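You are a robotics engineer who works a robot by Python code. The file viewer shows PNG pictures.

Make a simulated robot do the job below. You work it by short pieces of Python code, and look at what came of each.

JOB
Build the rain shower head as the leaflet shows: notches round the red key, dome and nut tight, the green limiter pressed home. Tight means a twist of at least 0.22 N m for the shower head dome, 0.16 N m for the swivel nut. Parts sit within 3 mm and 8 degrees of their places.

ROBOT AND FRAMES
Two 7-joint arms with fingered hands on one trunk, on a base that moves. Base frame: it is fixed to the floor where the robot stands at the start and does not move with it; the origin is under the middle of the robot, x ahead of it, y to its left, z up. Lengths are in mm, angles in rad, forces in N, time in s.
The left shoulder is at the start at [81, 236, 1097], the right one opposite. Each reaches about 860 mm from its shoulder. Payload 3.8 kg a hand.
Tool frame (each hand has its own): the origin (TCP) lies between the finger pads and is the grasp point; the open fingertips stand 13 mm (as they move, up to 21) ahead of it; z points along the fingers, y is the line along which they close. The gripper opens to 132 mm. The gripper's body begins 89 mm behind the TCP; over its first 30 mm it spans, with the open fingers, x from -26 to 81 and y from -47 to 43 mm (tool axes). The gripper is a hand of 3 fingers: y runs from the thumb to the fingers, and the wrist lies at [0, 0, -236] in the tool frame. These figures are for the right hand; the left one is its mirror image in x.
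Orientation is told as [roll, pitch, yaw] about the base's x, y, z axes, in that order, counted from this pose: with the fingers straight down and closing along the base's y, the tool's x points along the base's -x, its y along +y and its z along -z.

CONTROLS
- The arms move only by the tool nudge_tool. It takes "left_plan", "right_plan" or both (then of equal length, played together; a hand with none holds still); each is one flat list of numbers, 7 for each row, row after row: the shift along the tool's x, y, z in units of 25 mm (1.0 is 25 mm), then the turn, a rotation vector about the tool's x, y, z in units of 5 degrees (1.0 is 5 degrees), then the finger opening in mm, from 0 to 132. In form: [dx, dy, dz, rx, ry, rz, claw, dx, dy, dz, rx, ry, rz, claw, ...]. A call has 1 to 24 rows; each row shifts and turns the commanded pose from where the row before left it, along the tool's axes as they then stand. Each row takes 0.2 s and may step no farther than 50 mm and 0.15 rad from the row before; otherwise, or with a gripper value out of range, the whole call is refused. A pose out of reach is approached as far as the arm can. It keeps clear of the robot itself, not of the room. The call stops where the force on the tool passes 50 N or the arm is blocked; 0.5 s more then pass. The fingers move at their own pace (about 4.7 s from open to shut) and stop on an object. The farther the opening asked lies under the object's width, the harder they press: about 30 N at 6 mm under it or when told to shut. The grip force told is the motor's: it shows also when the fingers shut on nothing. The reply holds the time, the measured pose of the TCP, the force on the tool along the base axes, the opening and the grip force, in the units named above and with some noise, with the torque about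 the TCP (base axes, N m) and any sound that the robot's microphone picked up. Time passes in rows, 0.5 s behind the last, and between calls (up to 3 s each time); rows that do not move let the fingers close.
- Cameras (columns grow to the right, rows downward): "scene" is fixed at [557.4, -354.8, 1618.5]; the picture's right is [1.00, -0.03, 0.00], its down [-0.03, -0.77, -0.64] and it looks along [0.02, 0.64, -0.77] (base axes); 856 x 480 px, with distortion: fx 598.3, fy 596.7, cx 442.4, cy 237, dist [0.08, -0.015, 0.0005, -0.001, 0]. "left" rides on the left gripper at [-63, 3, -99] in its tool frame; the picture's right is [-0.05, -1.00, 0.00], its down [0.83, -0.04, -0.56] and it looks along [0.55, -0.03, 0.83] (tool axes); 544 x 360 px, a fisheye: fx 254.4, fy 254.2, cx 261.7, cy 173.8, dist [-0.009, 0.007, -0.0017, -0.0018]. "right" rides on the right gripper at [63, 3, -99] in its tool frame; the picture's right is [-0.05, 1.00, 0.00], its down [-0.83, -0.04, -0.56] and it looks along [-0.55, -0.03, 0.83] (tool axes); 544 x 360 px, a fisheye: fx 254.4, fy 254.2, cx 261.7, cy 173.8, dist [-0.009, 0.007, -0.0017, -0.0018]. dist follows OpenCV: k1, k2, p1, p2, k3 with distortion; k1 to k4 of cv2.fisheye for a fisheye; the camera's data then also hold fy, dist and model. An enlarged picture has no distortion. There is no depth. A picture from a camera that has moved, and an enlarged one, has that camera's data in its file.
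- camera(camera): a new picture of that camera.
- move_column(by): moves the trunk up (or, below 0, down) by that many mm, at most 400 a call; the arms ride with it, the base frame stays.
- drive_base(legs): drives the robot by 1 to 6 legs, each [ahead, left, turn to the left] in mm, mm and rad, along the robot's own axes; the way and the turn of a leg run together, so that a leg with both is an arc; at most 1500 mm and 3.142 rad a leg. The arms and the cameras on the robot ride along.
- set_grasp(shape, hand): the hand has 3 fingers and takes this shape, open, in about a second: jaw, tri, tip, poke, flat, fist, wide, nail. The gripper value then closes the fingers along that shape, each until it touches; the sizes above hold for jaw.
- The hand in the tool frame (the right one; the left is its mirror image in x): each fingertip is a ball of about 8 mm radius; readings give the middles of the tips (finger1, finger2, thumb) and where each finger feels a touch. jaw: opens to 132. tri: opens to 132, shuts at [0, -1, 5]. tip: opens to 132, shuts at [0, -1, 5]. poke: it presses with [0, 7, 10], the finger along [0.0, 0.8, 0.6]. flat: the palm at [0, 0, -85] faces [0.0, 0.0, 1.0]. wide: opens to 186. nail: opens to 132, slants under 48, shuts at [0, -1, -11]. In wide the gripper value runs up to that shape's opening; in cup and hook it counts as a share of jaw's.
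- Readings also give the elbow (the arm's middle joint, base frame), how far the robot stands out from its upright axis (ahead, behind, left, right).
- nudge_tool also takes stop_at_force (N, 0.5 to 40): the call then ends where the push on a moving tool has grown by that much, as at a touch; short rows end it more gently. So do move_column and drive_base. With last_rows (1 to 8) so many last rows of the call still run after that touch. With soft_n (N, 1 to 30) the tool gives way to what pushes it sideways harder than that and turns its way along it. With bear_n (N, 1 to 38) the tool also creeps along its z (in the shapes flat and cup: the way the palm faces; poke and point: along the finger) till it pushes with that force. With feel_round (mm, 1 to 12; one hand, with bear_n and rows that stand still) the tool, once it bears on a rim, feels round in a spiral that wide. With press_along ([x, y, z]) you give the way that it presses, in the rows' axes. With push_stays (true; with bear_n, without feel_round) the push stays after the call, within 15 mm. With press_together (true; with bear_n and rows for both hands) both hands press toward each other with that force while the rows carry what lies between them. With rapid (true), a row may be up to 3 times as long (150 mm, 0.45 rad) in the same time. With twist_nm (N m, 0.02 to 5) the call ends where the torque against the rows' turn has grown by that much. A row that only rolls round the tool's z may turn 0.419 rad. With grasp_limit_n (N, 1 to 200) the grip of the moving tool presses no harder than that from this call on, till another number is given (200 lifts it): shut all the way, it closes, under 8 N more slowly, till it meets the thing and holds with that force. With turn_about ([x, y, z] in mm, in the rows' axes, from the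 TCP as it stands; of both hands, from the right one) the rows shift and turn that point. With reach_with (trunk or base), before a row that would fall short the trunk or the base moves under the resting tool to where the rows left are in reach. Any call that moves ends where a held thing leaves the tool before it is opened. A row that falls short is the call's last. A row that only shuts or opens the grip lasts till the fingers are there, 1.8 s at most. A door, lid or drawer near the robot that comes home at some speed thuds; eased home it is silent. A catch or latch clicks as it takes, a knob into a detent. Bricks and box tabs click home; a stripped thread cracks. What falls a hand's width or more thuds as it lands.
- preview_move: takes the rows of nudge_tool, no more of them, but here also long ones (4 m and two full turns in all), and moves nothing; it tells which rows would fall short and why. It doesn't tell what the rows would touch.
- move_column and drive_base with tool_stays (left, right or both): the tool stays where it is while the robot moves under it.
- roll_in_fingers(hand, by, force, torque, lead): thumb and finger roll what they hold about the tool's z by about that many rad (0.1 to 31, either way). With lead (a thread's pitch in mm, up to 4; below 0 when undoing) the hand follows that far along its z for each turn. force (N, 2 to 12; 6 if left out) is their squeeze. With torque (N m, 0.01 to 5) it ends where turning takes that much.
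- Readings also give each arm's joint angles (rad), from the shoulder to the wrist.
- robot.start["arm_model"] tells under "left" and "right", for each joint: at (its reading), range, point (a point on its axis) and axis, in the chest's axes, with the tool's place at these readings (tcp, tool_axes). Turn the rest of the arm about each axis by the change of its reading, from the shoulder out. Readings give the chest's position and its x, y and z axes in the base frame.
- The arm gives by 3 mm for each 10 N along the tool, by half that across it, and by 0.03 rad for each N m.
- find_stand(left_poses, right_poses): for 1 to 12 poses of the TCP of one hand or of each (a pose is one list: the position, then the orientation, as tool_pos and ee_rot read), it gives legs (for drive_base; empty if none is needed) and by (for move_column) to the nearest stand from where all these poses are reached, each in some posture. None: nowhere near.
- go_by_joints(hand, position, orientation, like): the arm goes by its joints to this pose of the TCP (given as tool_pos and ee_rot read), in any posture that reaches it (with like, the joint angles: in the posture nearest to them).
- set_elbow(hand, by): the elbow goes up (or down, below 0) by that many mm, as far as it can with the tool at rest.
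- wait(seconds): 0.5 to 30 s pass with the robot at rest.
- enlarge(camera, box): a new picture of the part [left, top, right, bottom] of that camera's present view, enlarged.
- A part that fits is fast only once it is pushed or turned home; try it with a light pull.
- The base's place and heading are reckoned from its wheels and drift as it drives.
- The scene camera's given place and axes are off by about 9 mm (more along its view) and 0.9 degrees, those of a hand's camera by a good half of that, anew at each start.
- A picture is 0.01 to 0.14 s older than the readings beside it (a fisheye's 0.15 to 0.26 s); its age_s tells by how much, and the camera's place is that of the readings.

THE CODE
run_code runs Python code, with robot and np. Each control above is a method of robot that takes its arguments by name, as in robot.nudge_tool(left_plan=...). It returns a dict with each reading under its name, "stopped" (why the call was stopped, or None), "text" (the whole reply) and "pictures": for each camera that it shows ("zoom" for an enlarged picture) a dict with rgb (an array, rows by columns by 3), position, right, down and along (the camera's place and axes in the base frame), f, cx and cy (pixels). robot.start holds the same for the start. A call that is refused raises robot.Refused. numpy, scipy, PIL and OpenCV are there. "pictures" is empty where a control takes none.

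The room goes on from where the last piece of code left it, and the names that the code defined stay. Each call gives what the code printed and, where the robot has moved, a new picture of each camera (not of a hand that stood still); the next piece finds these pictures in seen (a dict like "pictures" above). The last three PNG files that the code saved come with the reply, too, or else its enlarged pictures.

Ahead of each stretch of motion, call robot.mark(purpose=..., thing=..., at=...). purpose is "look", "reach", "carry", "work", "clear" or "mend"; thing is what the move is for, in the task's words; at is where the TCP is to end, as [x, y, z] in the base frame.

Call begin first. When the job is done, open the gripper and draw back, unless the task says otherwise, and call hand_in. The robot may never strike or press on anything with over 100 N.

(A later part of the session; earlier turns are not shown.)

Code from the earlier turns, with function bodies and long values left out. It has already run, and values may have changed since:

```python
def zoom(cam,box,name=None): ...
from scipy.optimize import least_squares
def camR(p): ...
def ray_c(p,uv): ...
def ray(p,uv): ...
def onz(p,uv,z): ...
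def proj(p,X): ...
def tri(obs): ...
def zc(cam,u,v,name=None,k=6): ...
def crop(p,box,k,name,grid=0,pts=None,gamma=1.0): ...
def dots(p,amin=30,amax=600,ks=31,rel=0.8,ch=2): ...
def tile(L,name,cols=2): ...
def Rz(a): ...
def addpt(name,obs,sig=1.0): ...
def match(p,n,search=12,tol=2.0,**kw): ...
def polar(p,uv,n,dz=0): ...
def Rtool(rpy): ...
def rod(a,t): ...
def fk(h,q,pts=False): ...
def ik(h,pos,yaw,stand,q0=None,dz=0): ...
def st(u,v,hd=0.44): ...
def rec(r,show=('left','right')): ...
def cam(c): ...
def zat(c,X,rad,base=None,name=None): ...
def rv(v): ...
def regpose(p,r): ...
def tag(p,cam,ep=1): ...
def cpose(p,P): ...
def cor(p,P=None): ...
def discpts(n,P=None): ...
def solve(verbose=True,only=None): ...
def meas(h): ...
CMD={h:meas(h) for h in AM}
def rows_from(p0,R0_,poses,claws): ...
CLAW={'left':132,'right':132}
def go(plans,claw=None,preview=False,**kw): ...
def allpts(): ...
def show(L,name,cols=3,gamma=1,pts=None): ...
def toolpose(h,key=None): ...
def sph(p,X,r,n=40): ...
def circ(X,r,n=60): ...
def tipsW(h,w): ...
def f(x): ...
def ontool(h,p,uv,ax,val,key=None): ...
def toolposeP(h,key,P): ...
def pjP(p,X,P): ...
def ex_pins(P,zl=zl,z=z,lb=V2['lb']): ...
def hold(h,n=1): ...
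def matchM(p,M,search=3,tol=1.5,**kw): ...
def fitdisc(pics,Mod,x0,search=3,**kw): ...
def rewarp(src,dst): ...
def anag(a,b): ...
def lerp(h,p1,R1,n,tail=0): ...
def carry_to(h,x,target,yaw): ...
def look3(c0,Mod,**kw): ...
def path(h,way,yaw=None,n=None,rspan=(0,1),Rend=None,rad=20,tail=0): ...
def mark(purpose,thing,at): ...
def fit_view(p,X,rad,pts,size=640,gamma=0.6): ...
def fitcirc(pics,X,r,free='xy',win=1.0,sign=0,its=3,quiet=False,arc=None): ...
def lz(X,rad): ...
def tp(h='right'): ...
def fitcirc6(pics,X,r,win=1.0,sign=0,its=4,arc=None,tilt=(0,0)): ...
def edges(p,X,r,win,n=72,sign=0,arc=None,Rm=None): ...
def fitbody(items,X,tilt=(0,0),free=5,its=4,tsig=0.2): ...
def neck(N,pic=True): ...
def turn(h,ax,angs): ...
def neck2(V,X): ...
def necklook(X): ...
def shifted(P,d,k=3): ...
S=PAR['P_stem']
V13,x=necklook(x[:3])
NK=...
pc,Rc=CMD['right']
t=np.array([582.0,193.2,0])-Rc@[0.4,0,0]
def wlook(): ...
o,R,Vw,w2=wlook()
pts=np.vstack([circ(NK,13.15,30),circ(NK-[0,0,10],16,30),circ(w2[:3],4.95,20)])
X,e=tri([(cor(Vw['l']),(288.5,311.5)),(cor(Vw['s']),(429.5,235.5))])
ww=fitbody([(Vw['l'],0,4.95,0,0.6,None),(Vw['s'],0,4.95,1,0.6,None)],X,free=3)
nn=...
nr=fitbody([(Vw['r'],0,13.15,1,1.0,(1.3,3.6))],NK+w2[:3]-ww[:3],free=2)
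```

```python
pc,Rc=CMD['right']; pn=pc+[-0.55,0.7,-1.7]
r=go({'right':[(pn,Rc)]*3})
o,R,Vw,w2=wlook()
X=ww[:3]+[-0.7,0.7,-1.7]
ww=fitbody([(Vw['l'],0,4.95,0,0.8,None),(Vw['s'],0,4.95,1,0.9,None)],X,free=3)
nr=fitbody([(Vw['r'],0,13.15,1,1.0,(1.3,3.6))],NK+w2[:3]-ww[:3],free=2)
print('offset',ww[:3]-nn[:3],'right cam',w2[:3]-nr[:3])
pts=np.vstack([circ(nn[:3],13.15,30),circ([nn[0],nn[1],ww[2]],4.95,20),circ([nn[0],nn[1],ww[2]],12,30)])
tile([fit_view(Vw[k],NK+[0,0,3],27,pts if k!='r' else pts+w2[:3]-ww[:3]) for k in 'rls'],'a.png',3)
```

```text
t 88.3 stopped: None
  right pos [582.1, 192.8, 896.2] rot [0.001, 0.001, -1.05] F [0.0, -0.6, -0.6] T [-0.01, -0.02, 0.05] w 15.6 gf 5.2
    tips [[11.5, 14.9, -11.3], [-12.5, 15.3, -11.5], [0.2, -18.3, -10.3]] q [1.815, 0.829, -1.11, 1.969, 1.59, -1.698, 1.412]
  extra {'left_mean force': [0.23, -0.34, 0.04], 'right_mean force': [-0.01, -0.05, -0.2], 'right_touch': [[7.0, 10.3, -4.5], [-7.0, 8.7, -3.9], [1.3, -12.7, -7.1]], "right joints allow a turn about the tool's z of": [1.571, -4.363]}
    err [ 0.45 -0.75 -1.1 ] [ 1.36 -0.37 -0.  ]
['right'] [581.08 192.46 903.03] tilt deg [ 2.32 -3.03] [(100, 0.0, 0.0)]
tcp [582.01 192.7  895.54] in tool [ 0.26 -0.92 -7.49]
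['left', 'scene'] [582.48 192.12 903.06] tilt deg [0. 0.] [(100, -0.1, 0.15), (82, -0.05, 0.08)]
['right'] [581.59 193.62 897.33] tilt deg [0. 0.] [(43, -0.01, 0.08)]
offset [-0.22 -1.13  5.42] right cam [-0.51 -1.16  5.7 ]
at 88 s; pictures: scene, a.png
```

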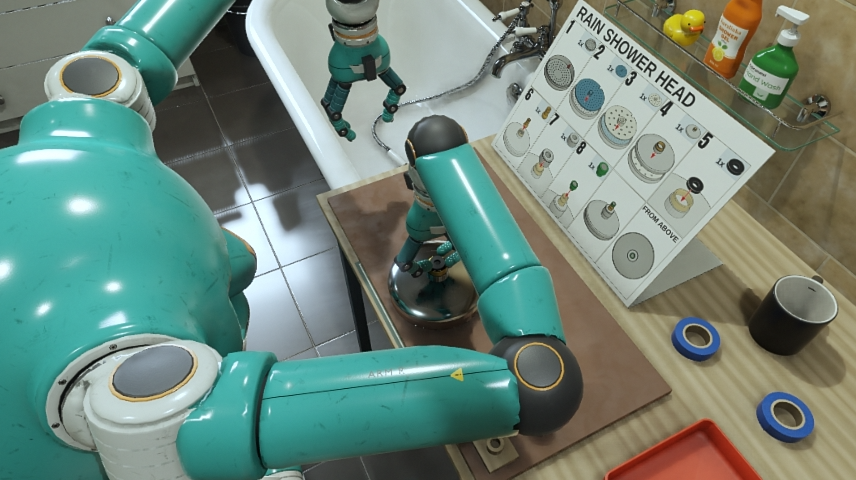

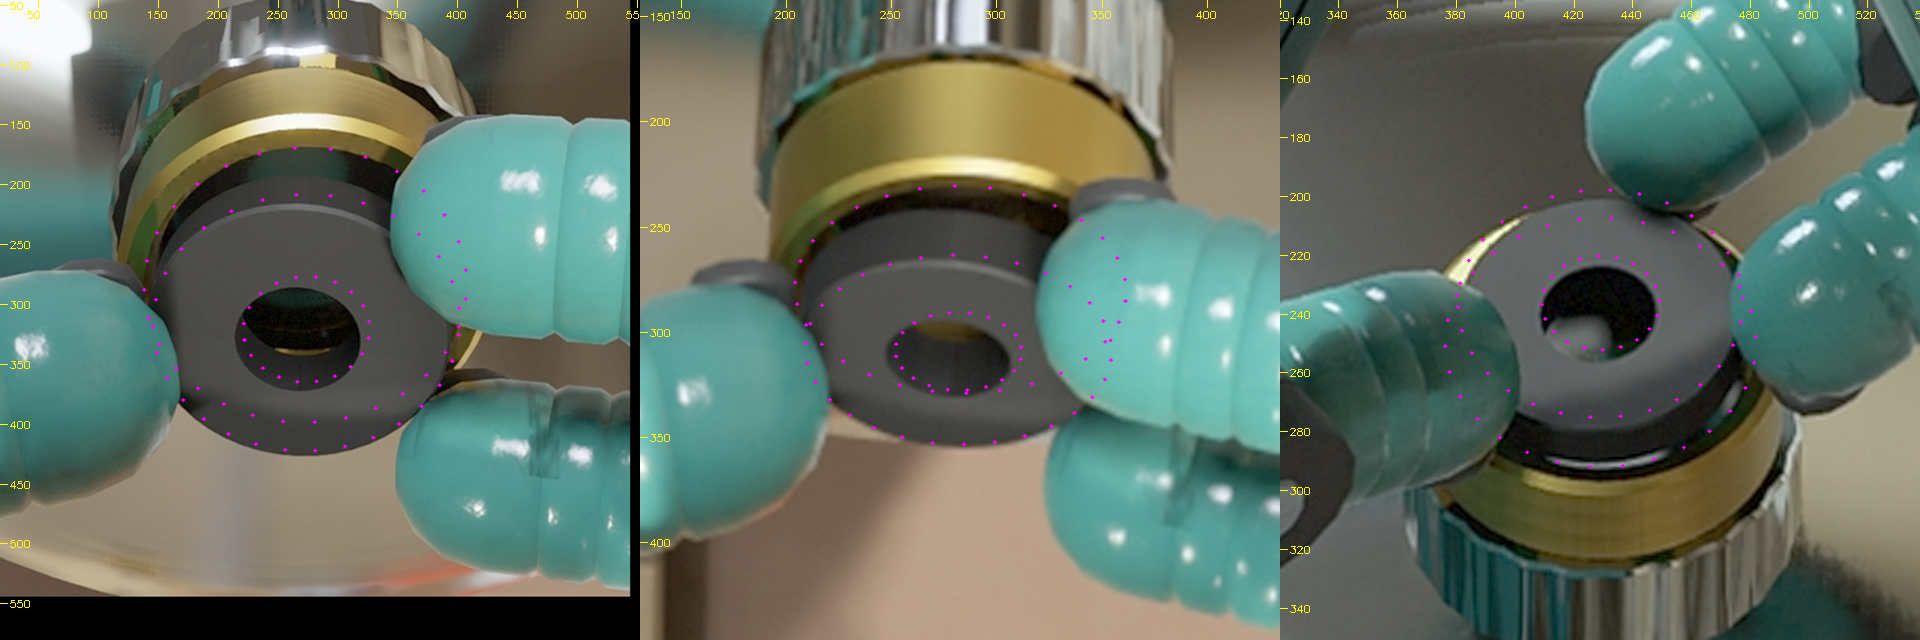

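```python
pc,Rc=CMD['right']; pn=pc+[0.25,1.0,-0.2]
r=go({'right':[(pn,Rc),(pn-[0,0,0.7],Rc)]})
o,R,Vw,w2=wlook()
X=ww[:3]+[0.1,0.7,-0.8]
ww=fitbody([(Vw['l'],0,4.95,0,0.8,None),(Vw['s'],0,4.95,1,0.9,None)],X,tilt=w2[3:],free=3)
nr=fitbody([(Vw['r'],0,13.15,1,1.0,(1.3,3.6))],NK+w2[:3]-ww[:3],free=2)
print('offset',ww[:3]-nn[:3],'right cam',w2[:3]-nr[:3])
pts=np.vstack([circ(nn[:3],13.15,30),circ([nn[0],nn[1],ww[2]],4.95,20),circ([nn[0],nn[1],ww[2]],12,30)])
tile([fit_view(Vw[k],NK+[0,0,3],27,pts if k!='r' else pts+w2[:3]-ww[:3]) for k in 'rls'],'a.png',3)
```

```text
t 89.0 stopped: None
  right pos [581.2, 193.2, 895.1] rot [0.001, 0.001, -1.05] F [0.2, 0.6, 1.3] T [-0.04, 0.01, 0.01] w 15.9 gf 4.8
    tips [[11.5, 14.9, -11.3], [-12.5, 15.3, -11.5], [0.1, -18.6, -11.3]] q [1.815, 0.827, -1.11, 1.965, 1.588, -1.698, 1.412]
  extra {'right_touch': [[7.0, 9.8, -3.9], [-6.4, 9.7, -3.1], [1.4, -11.7, -6.4]], "right joints allow a turn about the tool's z of": [1.571, -4.363]}
    err [-0.7  -1.35 -1.3 ] [ 1.36 -0.37 -0.  ]
['right'] [580.39 193.23 902.09] tilt deg [ 2.31 -3.11] [(100, -0.0, 0.01)]
tcp [581.33 193.45 894.58] in tool [ 0.28 -0.92 -7.51]
['left', 'scene'] [582.46 192.82 902.89] tilt deg [ 2.31 -3.11] [(100, -0.06, 0.06), (93, -0.07, 0.07)]
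['right'] [580.94 193.4  896.56] tilt deg [0. 0.] [(42, -0.02, 0.09)]
offset [-0.24 -0.43  5.25] right cam [-0.54 -0.17  5.53]
at 89 s; pictures: scene, a.png
```

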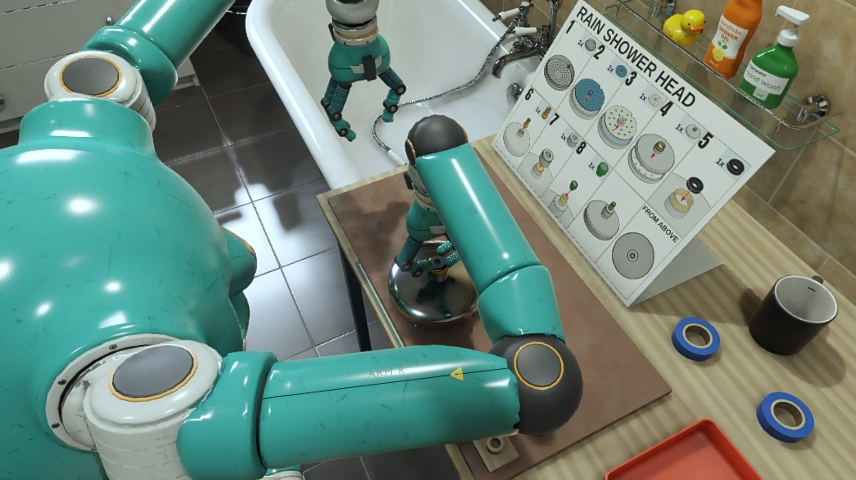

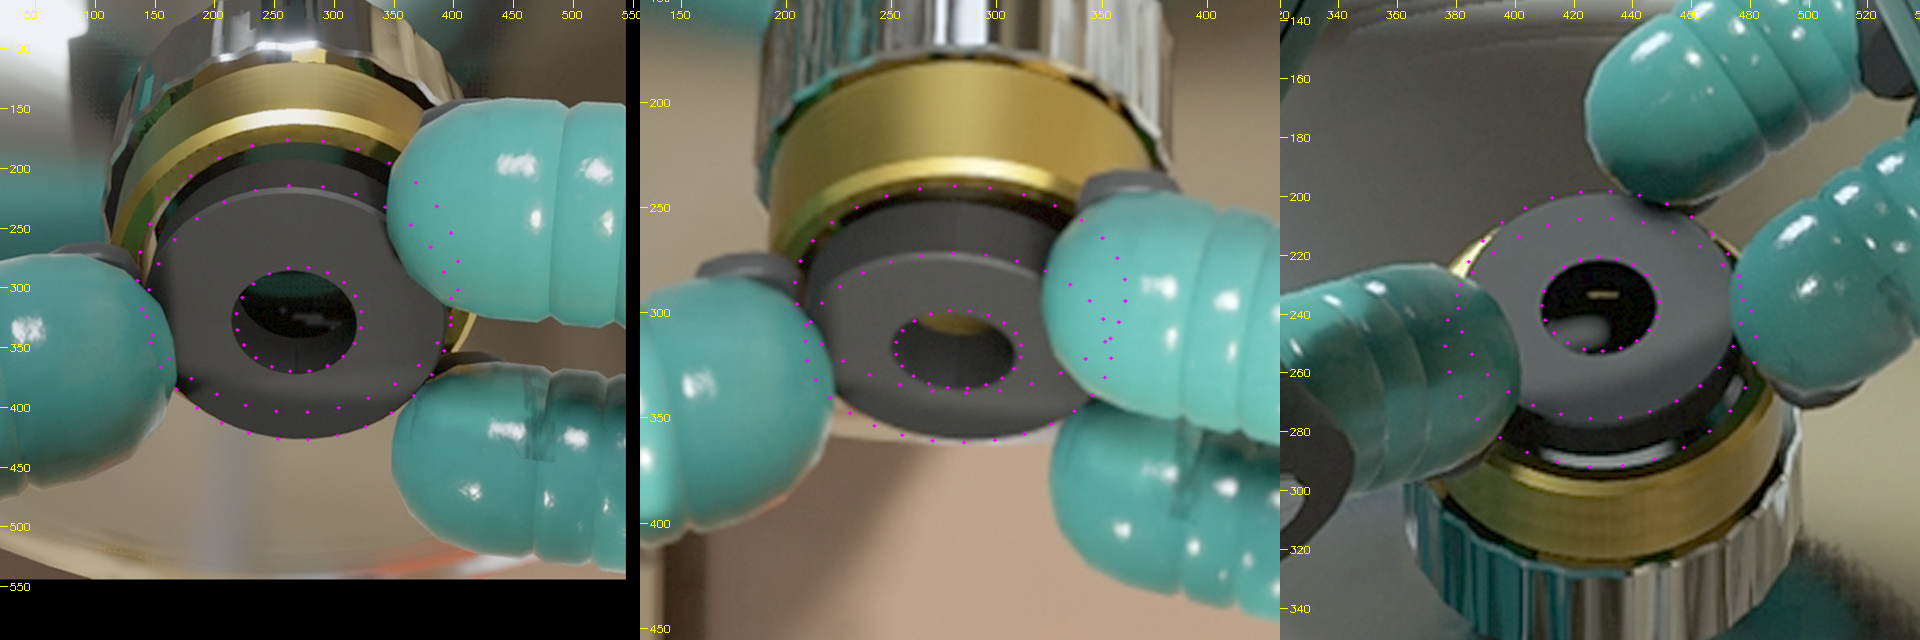

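```python
mark('clear','black washer',CMD['right'][0]+[0,0,25])
r=go({'right':hold('right',1)},{'right':28})
Vw={'r':zat('right',NK-[0,0,5],26),'l':lz(NK,30),'s':tag(zc('scene',437,262),'scene')}
tile([fit_view(Vw[k],NK-[0,0,3],27,None,gamma=0.5) for k in 'rls'],'a.png',3)
```

```text
t 90.3 stopped: None
  right pos [581.0, 193.1, 894.6] rot [0.001, 0.001, -1.05] F [1.0, -0.3, 0.0] T [-0.01, -0.01, 0.0] w 27.7 gf 0.0
    tips [[12.3, 21.6, -11.3], [-12.3, 21.7, -11.1], [0.4, -24.0, -11.6]] q [1.815, 0.827, -1.112, 1.967, 1.588, -1.696, 1.412]
  extra {'left_mean force': [-0.2, -0.14, 0.16], 'right_mean force': [-0.27, -0.06, 0.46], "right joints allow a turn about the tool's z of": [1.571, -4.363]}
    err [-0.9  -1.45 -1.8 ] [ 1.36 -0.37 -0.  ]
at 90 s; pictures: scene, right, a.png
```

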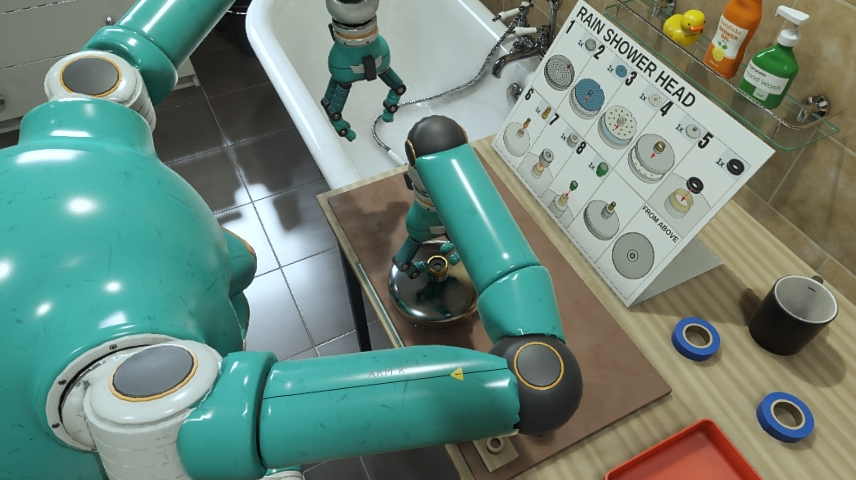

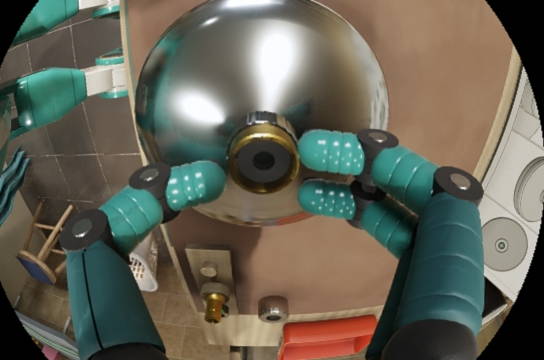

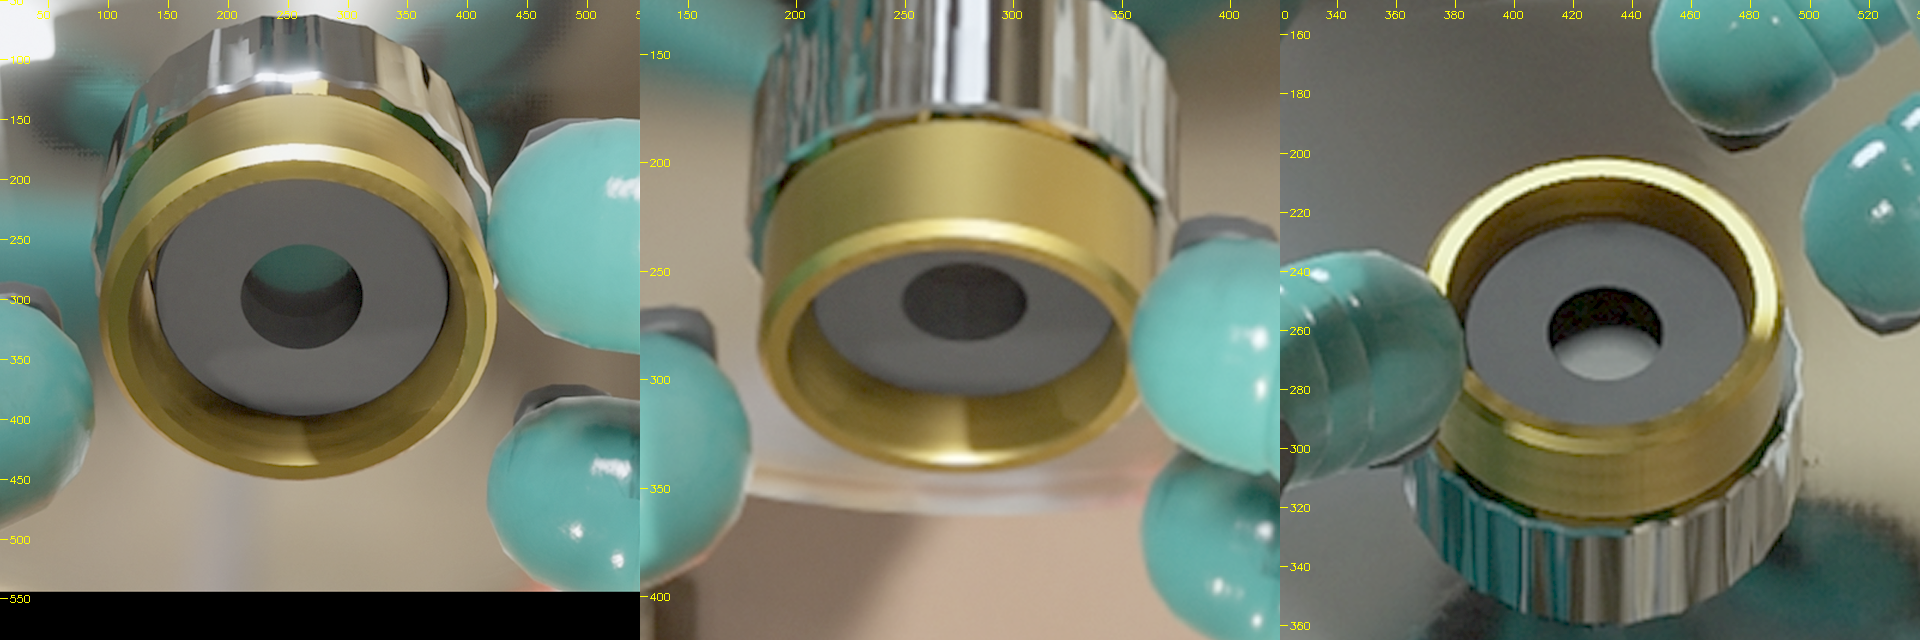

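```python
X,e=tri([(cor(Vw['l']),(278,264.5)),(cor(Vw['s']),(431,261))]); print('washer top',X,e,X-nn[:3])
nr=fitbody([(Vw['r'],0,13.15,1,1.0,None)],nr[:3]); wr=fitbody([(Vw['r'],0,4.95,0,1.0,None)],nr[:3]+X-nn[:3]); print(wr[:3]-nr[:3])
pc,Rc=CMD['right']; CMD['right']=(pc+[-0.5,-0.8,-1],Rc); pc=CMD['right'][0]
r=go({'right':path('right',[pc+[0,0,25],pc+[5,-25,40]],n=4)})
r=rec(robot.set_grasp(shape='jaw',hand='right'),('right',)); CLAW['right']=132
ls=lz(S,30); s2=fitbody([(ls,0,6.65,1,1.2,None)],[626.6,-13.8,881.2],free=2); S2=s2[:3]
yw=-1.13; Rg=Rtool([0,0,yw]); g=S2+[-0.8,0.5,0]-Rg@[0,1.2,0]
mark('reach','brass ball stem',[g[0],g[1],877])
r=go({'right':path('right',[[g[0]-3,g[1]+15,930],[g[0],g[1],902]],yw,n=17,rspan=(0,0.7),tail=2)},{'right':29})
o,R=tp(); zs_=zat('right',S2,22); s3=fitbody([(zs_,0,6.65,1,1.2,None)],S2+[-1,0.8,0.5]); print(o,'in tool',R.T@(s3[:3]-o))
show([zs_,ls],'a.png',2,pts=circ(s3[:3],6.65))
```

```text
washer top [583.21 193.34 892.56] [0.0, 0.0] [ 0.51  0.09 -5.08]
['right'] [580.58 193.51 897.6 ] tilt deg [0.15 0.34] [(92, 0.0, 0.02)]
['right'] [580.97 193.59 892.4 ] tilt deg [-0.12  0.09] [(100, -0.0, 0.0)]
[ 0.4   0.08 -5.2 ]
t 91.5 stopped: None
  right pos [585.7, 169.3, 937.4] rot [0.001, 0.003, -1.05] F [0.1, 0.5, -0.8] T [0.02, -0.02, 0.03] w 28.0 gf 0.1
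    tips [[12.3, 21.6, -11.3], [-12.3, 21.7, -11.1], [0.0, -23.0, -11.4]] q [1.852, 0.911, -1.04, 2.011, 1.682, -1.752, 1.401]
  extra {"right joints allow a turn about the tool's z of": [1.571, -4.363]}
    err [-0.7   0.55  2.  ] [ 3.1   0.63 -0.  ]
t 92.4 stopped: None
  right pos [585.6, 169.4, 937.2] rot [0.001, 0.001, -1.05] F [-0.6, 0.1, -0.4] T [-0.02, 0.01, -0.02] w 130.2 gf 0.0
    tips [[12.7, 73.1, 5.0], [-11.8, 72.7, 5.1], [0.0, -73.2, 5.1]] q [1.852, 0.909, -1.042, 2.011, 1.682, -1.752, 1.401]
['left'] [625.51 -13.74 881.2 ] tilt deg [0. 0.] [(71, 0.0, 0.04)]
t 96.3 stopped: None
  right pos [623.5, -12.1, 902.8] rot [-0.003, -0.001, -1.135] F [-0.2, -0.2, 0.5] T [0.01, -0.03, -0.02] w 29.8 gf 0.1
    tips [[12.2, 22.0, 4.4], [-11.7, 21.9, 5.0], [0.2, -24.2, 3.7]] q [1.538, 1.538, -0.929, 2.295, 1.723, -1.578, 1.117]
  extra {'left_mean force': [0.0, -0.17, 0.13], 'right_mean force': [0.18, -0.16, -0.18], "right joints allow a turn about the tool's z of": [1.745, -4.014]}
    err [-0.12  1.66  0.8 ] [-2.18  2.29 -5.  ]
['right'] [624.12 -12.24 881.83] tilt deg [-0.64 -0.17] [(87, 0.0, 0.01)]
[624.02 -12.53 901.81] in tool [ 0.24  0.27 19.98]
at 96 s; pictures: scene, right, a.png
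```

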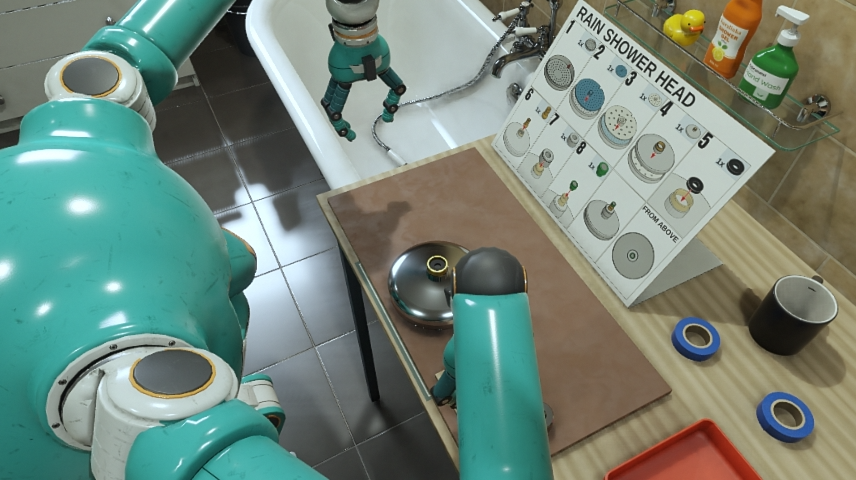

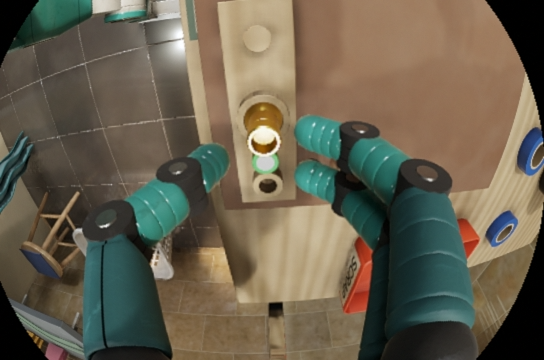

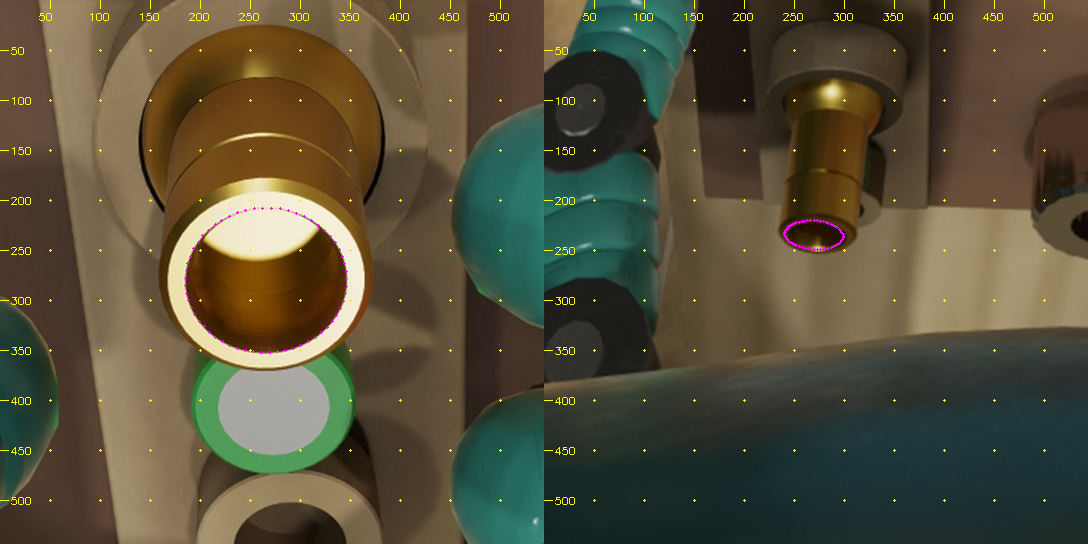

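```python
pc,Rc=CMD['right']; pg=pc+Rc@[0,-1.8,0]; pg[2]=877.5
r=go({'right':lerp('right',pg,Rc,4)},{'right':24})
r=go({'right':hold('right',1)},{'right':0},grasp_limit_n=10)
def stemlook(guess,lrad=32):
    o,R=tp(); X=o+R@np.array(guess,float); V={'r':zat('right',X-[0,0,14],30),'l':lz(X-[0,0,18],lrad)}
    x=fitbody([(V['r'],0,6.65,1,1.2,None)],X); print('tcp',o,'in tool',R.T@(x[:3]-o)); return o,R,V,x
o,R,Vs,s3=stemlook([0.3,2,-4.3])
show(Vs.values(),'a.png',2,pts=circ(s3[:3],6.65),gamma=0.7)
```

```text
t 97.6 stopped: None
  right pos [622.2, -14.1, 877.9] rot [-0.001, -0.001, -1.133] F [0.2, -0.1, -0.9] T [-0.01, 0.01, -0.02] w 25.4 gf 0.1
    tips [[11.3, 20.1, 5.3], [-12.5, 20.3, 4.4], [0.1, -20.0, 4.3]] q [1.485, 1.529, -0.953, 2.313, 1.66, -1.534, 1.126]
  extra {"right joints allow a turn about the tool's z of": [1.745, -4.014]}
    err [0.2  0.42 0.4 ] [-1.33  0.48 -3.  ]
t 99.1 stopped: None
  right pos [622.3, -14.4, 877.7] rot [-0.003, -0.001, -1.135] F [-0.2, 0.4, -0.5] T [0.0, -0.02, 0.03] w 11.0 gf 6.8
    tips [[12.2, 11.9, 5.2], [-11.0, 13.6, 5.0], [0.1, -13.1, 4.0]] q [1.485, 1.529, -0.953, 2.313, 1.66, -1.534, 1.126]
  extra {'left_mean force': [0.04, 0.11, 0.09], 'right_mean force': [-0.04, 0.05, 0.06], 'right_touch': [[5.4, 8.1, 4.9], [-7.5, 8.8, 4.4], [-1.0, -6.1, 2.4]], "right joints allow a turn about the tool's z of": [1.745, -4.014]}
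    err [0.3  0.12 0.2 ] [-2.18  2.29 -5.  ]
['right'] [624.27 -13.27 881.1 ] tilt deg [0.22 0.32] [(66, -0.0, 0.0)]
tcp [622.29 -14.57 877.14] in tool [ 0.33  2.33 -3.96]
at 99 s; pictures: scene, right, a.png
```

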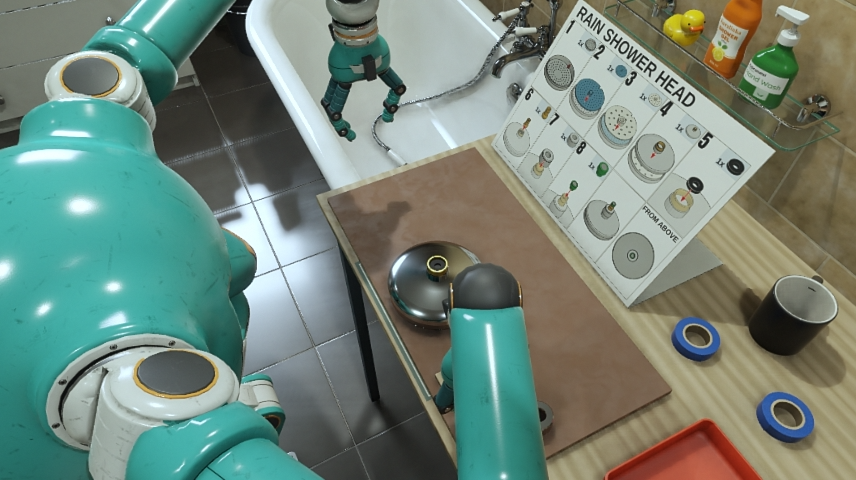

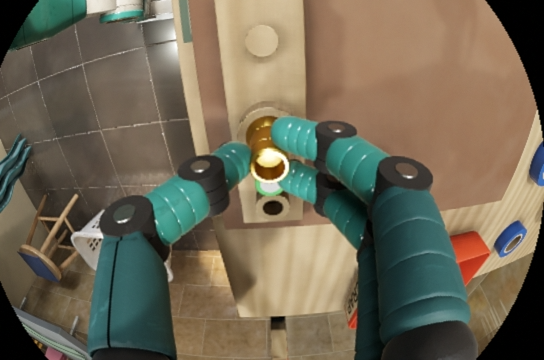

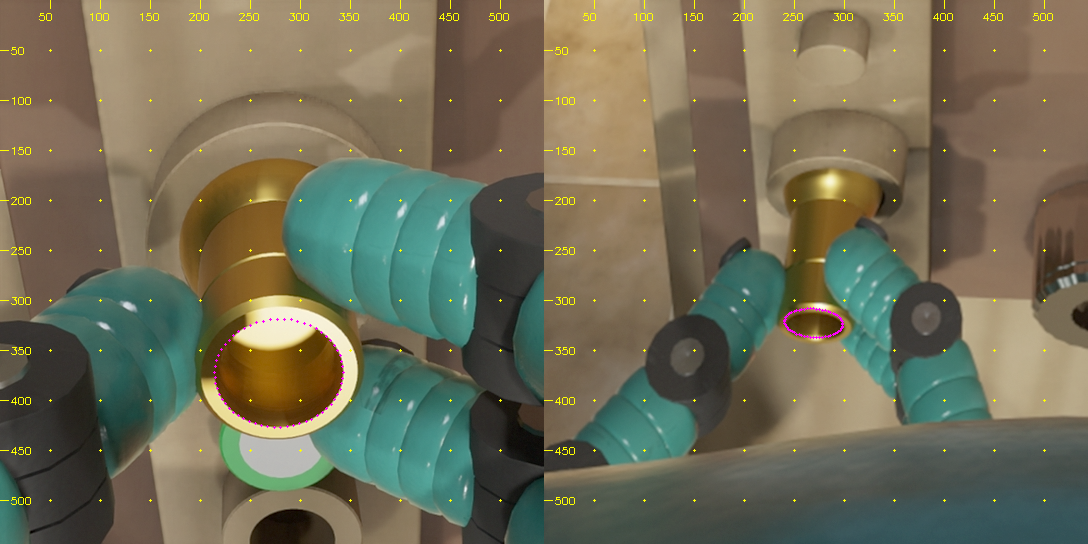

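```python
pc,Rc=CMD['right']; t=np.array([581.2,193.3,0])-Rc@[0.3,2.3,0]
mark('carry','brass ball stem',[t[0],t[1],930])
r=go({'right':path('right',[[pc[0],pc[1],925],[t[0]+12,t[1]-60,955],[t[0],t[1],955],[t[0],t[1],938]],n=15,tail=2)})
o,R,Vs,s3=stemlook([0.3,2.2,-4.0]); Vs['s']=tag(zc('scene',437,255),'scene')
n_=rv(np.r_[s3[3:],0])[:,2]
pts=np.vstack([circ(nn[:3],13.15,30),circ(s3[:3],6.65,20)]+[sph(Vs['l'],s3[:3]-30.3*n_,12.2)])
tile([fit_view(Vs[k],s3[:3]-[0,0,22],38,pts[:50] if k!='l' else pts) for k in 'rls'],'a.png',3)
```

```text
t 102.6 stopped: None
  right pos [579.4, 192.7, 938.9] rot [-0.003, -0.001, -1.133] F [0.1, -0.1, -1.6] T [0.0, 0.0, 0.0] w 10.8 gf 10.6
    tips [[12.0, 11.1, 4.5], [-11.0, 13.6, 5.0], [0.3, -11.9, 3.2]] q [1.939, 0.86, -1.127, 1.955, 1.71, -1.698, 1.501]
  extra {'left_mean force': [0.56, -0.53, 0.01], 'right_mean force': [-0.47, -0.38, -0.86], 'right_touch': [[5.7, 7.4, 5.5], [-7.1, 10.5, 5.3], [-0.7, -5.8, 2.9]], "right joints allow a turn about the tool's z of": [1.571, -4.363]}
    err [0.15 0.65 0.9 ] [-2.18  2.29 -3.  ]
['right'] [576.75 204.09 959.78] tilt deg [ 2.1 11.6] [(88, -0.0, 0.07)]
tcp [579.56 192.73 938.67] in tool [ 11.45   2.2  -21.13]
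at 103 s; pictures: scene, right, a.png
```

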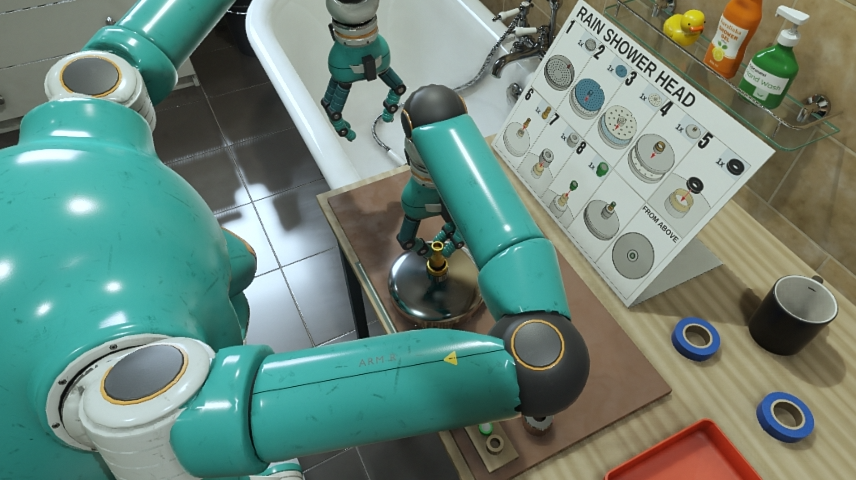

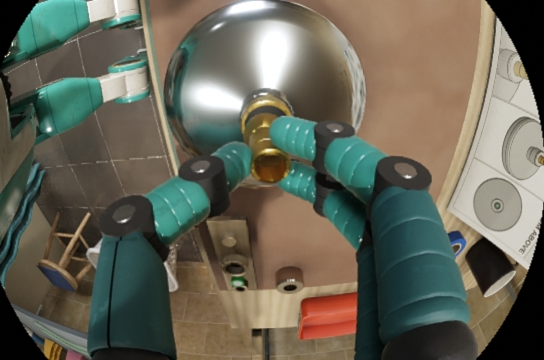

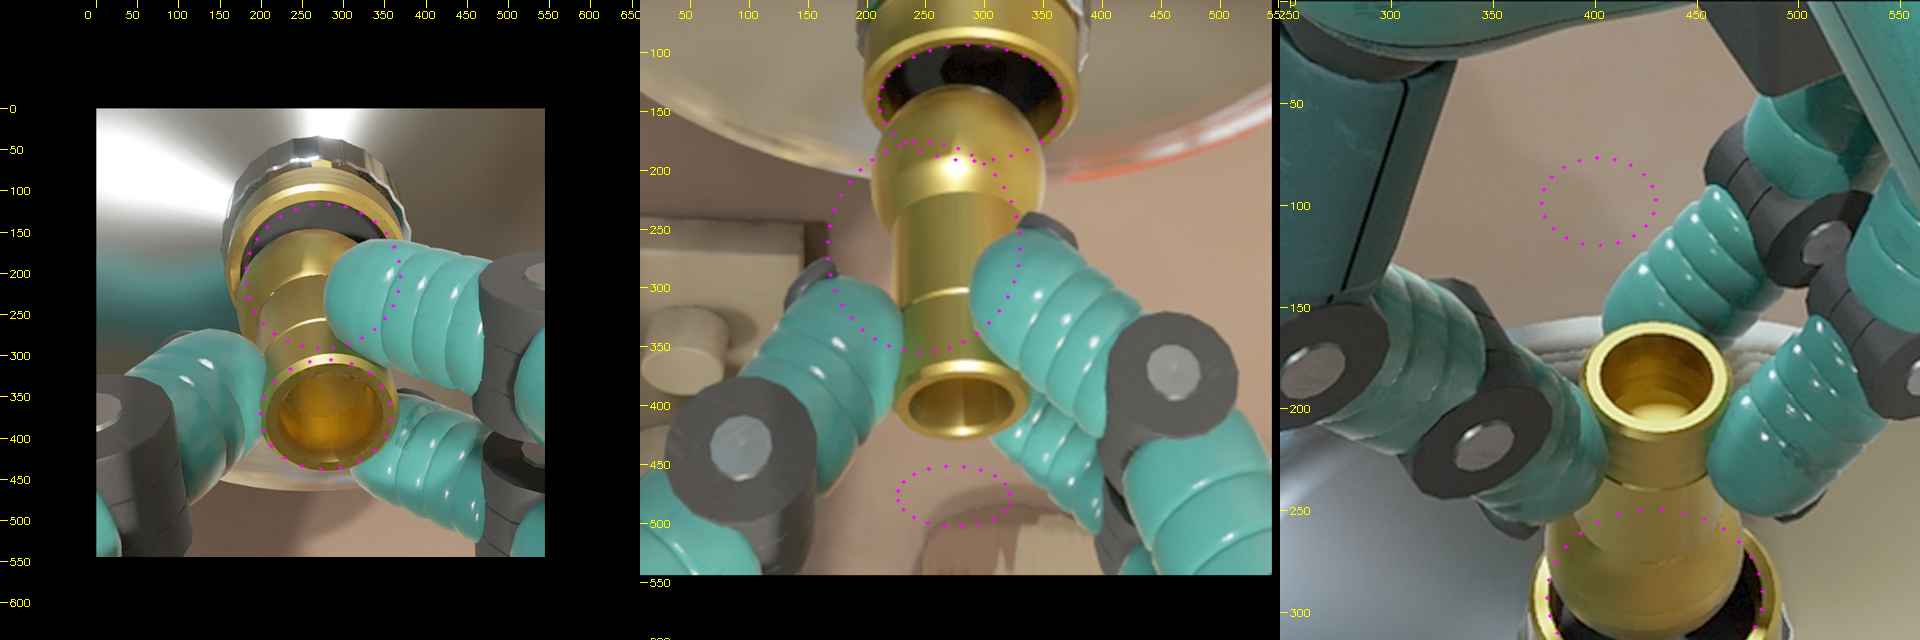

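```python
def fitsph(items,X,r,win=1.0):
    x=np.r_[X,r].astype(float)
    for it in range(4):
        E=[]
        for p,arcs in items:
            c=cor(p); d=x[:3]-c['position']; L=np.linalg.norm(d); d/=L; a=c['right']-d*(c['right']@d); a/=np.linalg.norm(a); Rm=np.c_[a,np.cross(d,a),d]
            E.append(ray(c,np.vstack([edges(p,x[:3],x[3],win,n=30,arc=np.radians(ar),Rm=Rm) for ar in arcs])))
        f=lambda v:np.concatenate([np.linalg.norm(np.cross(v[:3]-o,d),axis=1)-v[3] for o,d in E]+[[(v[3]-r)*0.5]])
        s=least_squares(f,x,loss='cauchy',f_scale=0.12); x=s.x
    print('sphere',x,len(s.fun),round(float(np.median(np.abs(s.fun))),3)); return x
def stem2(V,T,Bc):
    T=fitbody([(V['l'],0,6.65,1,0.6,None),(V['s'],0,6.65,1,0.8,None)],T,free=3)[:3]
    b=fitsph([(V['l'],[(170,370)]),(V['s'],[(10,170)])],Bc,12.1)
    n=(T-b[:3])/np.linalg.norm(T-b[:3]); print('top',T,'ball',b[:3],'lean deg',np.degrees(n[:2]),'len',np.linalg.norm(T-b[:3]))
    tile([fit_view(V[k],T-[0,0,22],38,np.vstack([circ(nn[:3],13.15,30),circ(T,6.65,20),sph(V[k],b[:3],b[3])]),800) for k in 'ls'],'a.png',2)
    return T,b[:3],n
T,e=tri([(cor(Vs['l']),(280,399)),(cor(Vs['s']),(430,184))]); Bc,e2=tri([(cor(Vs['l']),(279,205)),(cor(Vs['s']),(423.5,262.5))]); print(T,e,Bc,e2)
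T,Bc,n_=stem2(Vs,T,Bc)
```

```text
[583.1  192.59 941.14] [0.0, 0.0] [581.42 193.17 909.54] [0.0, 0.0]
['left', 'scene'] [583.06 192.54 941.21] tilt deg [0. 0.] [(69, 0.03, 0.2), (87, 0.02, 0.1)]
sphere [581.48 192.4  909.17  12.07] 57 0.02
top [583.06 192.54 941.21] ball [581.48 192.4  909.17] lean deg [2.84 0.24] len 32.084807938501505
at 103 s; pictures: a.png
```

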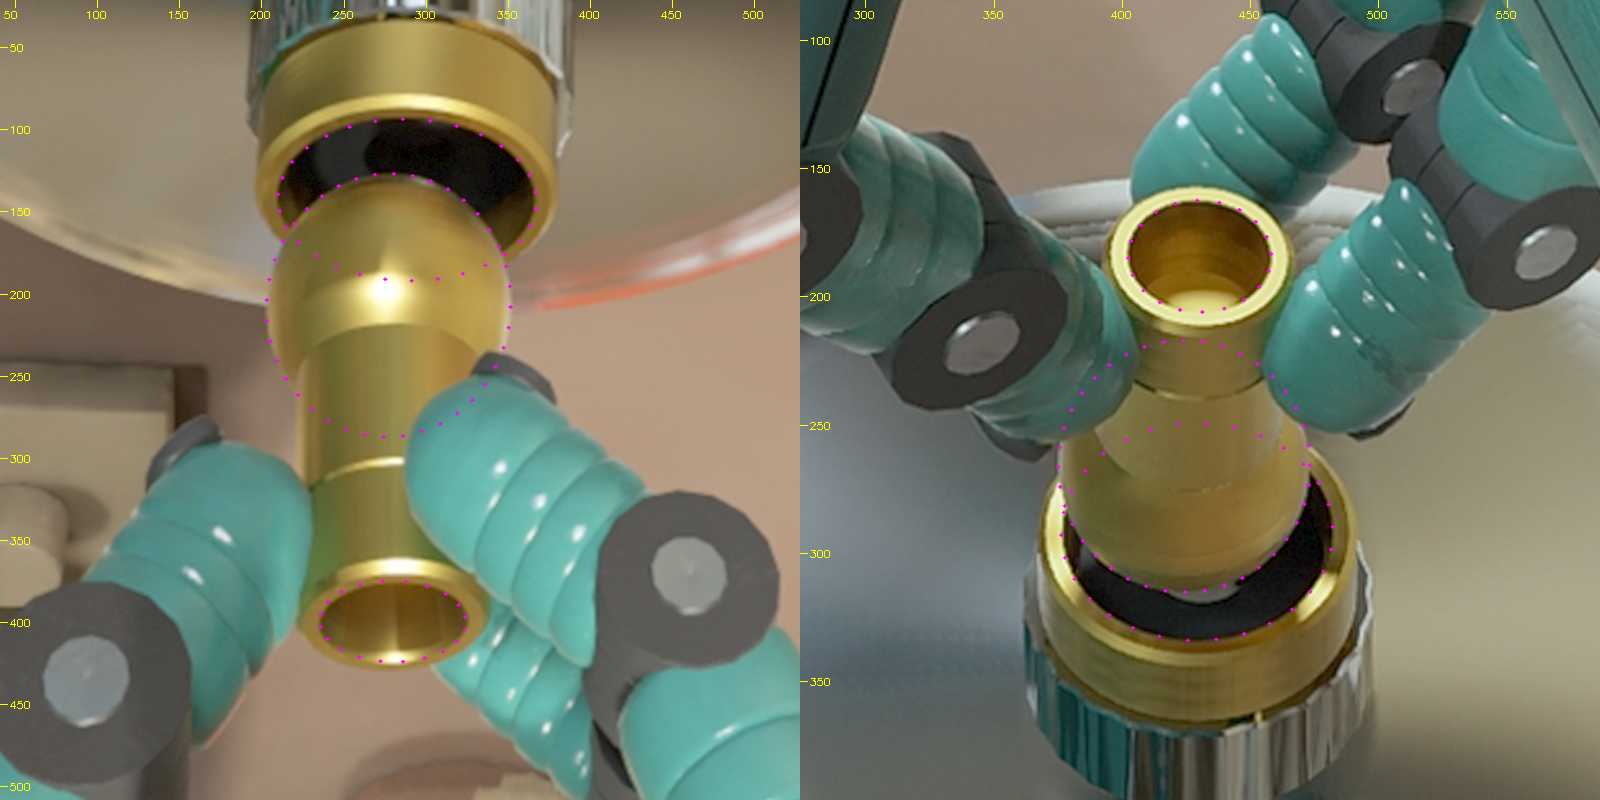

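```python
x=np.r_[Bc,-n_[1],n_[0],0]
p1,R1=carry_to('right',x,[583.0,193.3,906.0],0)
P=lerp('right',p1,R1,3)+[(p1-[0,0,d],R1) for d in np.arange(0.7,5,0.7)]
r=go({'right':P},stop_at_force=2)
o,R=tp(); dz=o[2]-938.67; Vs={'l':lz([583,193.3,920],32),'s':tag(zc('scene',437,255),'scene')}
T,Bc,n_=stem2(Vs,[583,193.3,941.2+dz],[583,193.3,909.2+dz])
```

```text
t 105.2 stopped: stopped in row 10 (right hand): the force on the tool changed by as much as was asked; the commanded pose now lies on the row's line, as far along as the tool got
  right pos [579.3, 192.4, 930.7] rot [0.04, -0.021, -1.135] F [-0.4, -0.4, -0.3] T [-0.01, 0.05, 0.0] w 10.8 gf 10.0
    tips [[12.0, 11.1, 4.5], [-11.0, 13.6, 5.0], [-1.1, -12.5, 3.3]] q [1.939, 0.855, -1.147, 1.984, 1.663, -1.696, 1.529]
  extra {'right_touch': [[5.1, 8.3, 5.2], [-6.7, 8.6, 4.6], [-1.1, -6.3, 4.3]], "right joints allow a turn about the tool's z of": [1.396, -4.538], 'stopped in row 10 (right hand)': "the force on the tool changed by as much as was asked; the commanded pose now lies on the row's line, as far along as the tool got"}
    err [-0.05 -0.42  0.91] [-6.18  4.39 -4.72]
['left', 'scene'] [583.63 192.98 933.91] tilt deg [0. 0.] [(70, 0.13, 0.27), (86, 0.04, 0.04)]
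sphere [582.51 192.73 903.45  13.74] 55 0.134
top [583.63 192.98 933.91] ball [582.51 192.73 903.45] lean deg [2.11 0.47] len 30.477730436071468
at 105 s; pictures: scene, right, a.png
```

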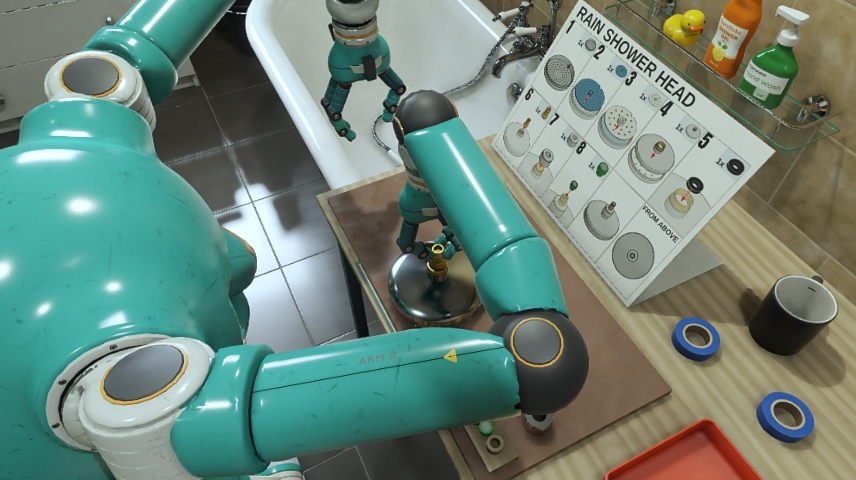

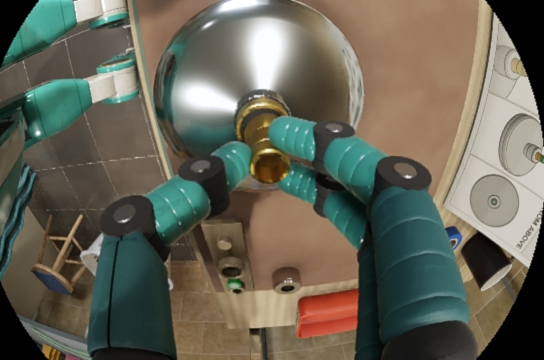

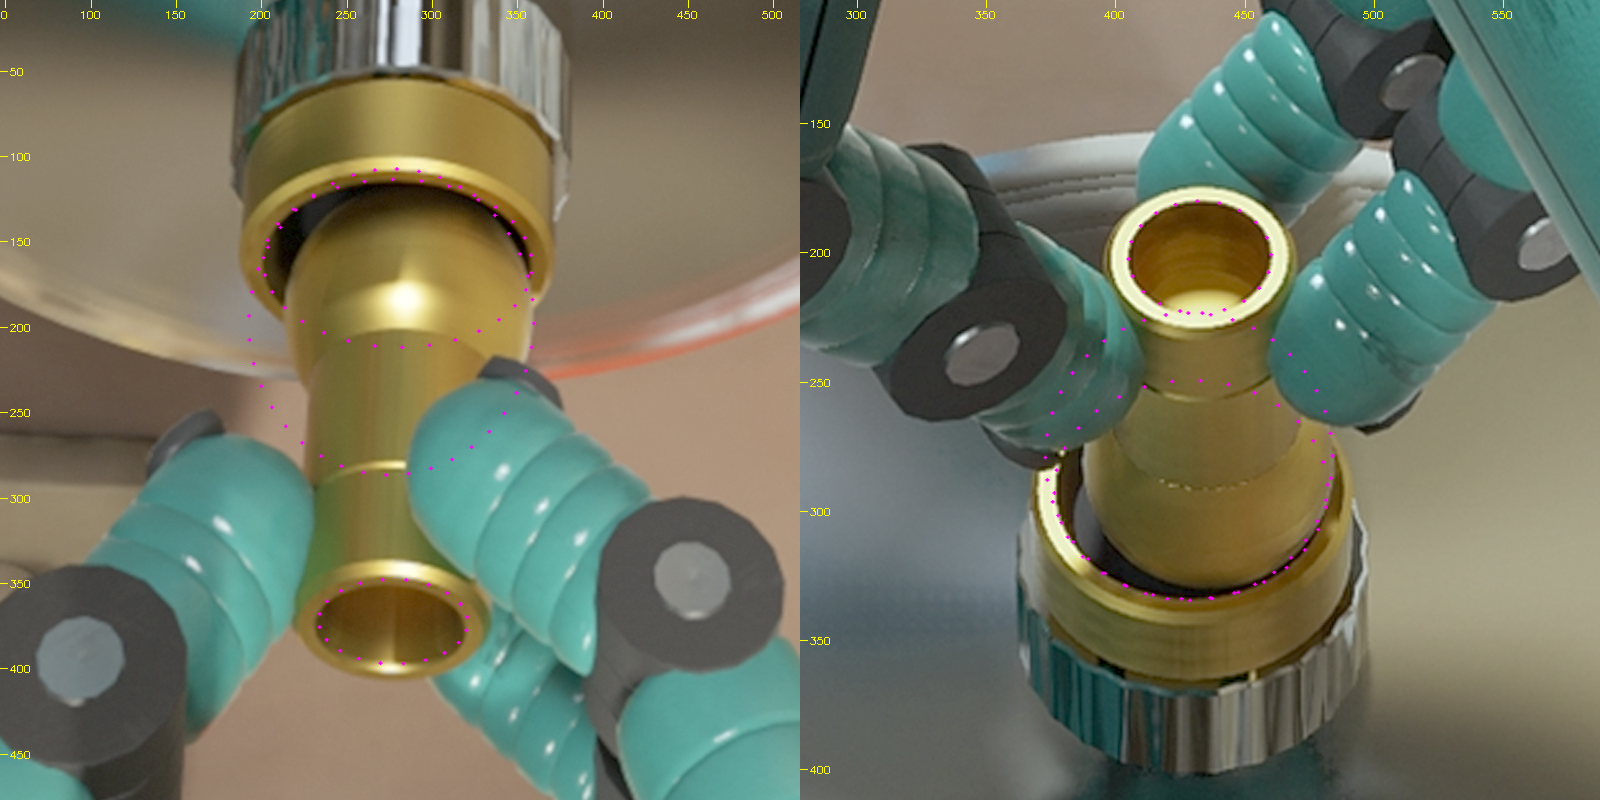

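```python
Bc,e2=tri([(cor(Vs['l']),(286.5,197)),(cor(Vs['s']),(436.3,281.3))]); print(Bc,e2)
def stem2(V,T,Bc,win=0.5):
    T=fitbody([(V['l'],0,6.65,1,0.6,None),(V['s'],0,6.65,1,0.8,None)],T,free=3)[:3]
    b=fitsph([(V['l'],[(170,370)]),(V['s'],[(20,170)])],Bc,12.05,win=win)
    n=(T-b[:3])/np.linalg.norm(T-b[:3]); print('top',T,'ball',b[:3],'lean deg',np.degrees(n[:2]),'len',np.linalg.norm(T-b[:3]))
    tile([fit_view(V[k],T-[0,0,22],38,np.vstack([circ(nn[:3],13.15,30),circ(T,6.65,20),sph(V[k],b[:3],b[3])]),800) for k in 'ls'],'a.png',2)
    return T,b[:3],n
T,Bc,n_=stem2(Vs,T,Bc)
```

```text
[584.59 192.36 902.82] [0.1, 0.1]
['left', 'scene'] [583.63 192.97 933.92] tilt deg [0. 0.] [(71, 0.08, 0.27), (86, 0.04, 0.04)]
sphere [584.32 192.88 902.26  12.06] 54 0.045
top [583.63 192.97 933.92] ball [584.32 192.88 902.26] lean deg [-1.25  0.16] len 31.66868244128404
at 105 s; pictures: a.png
```

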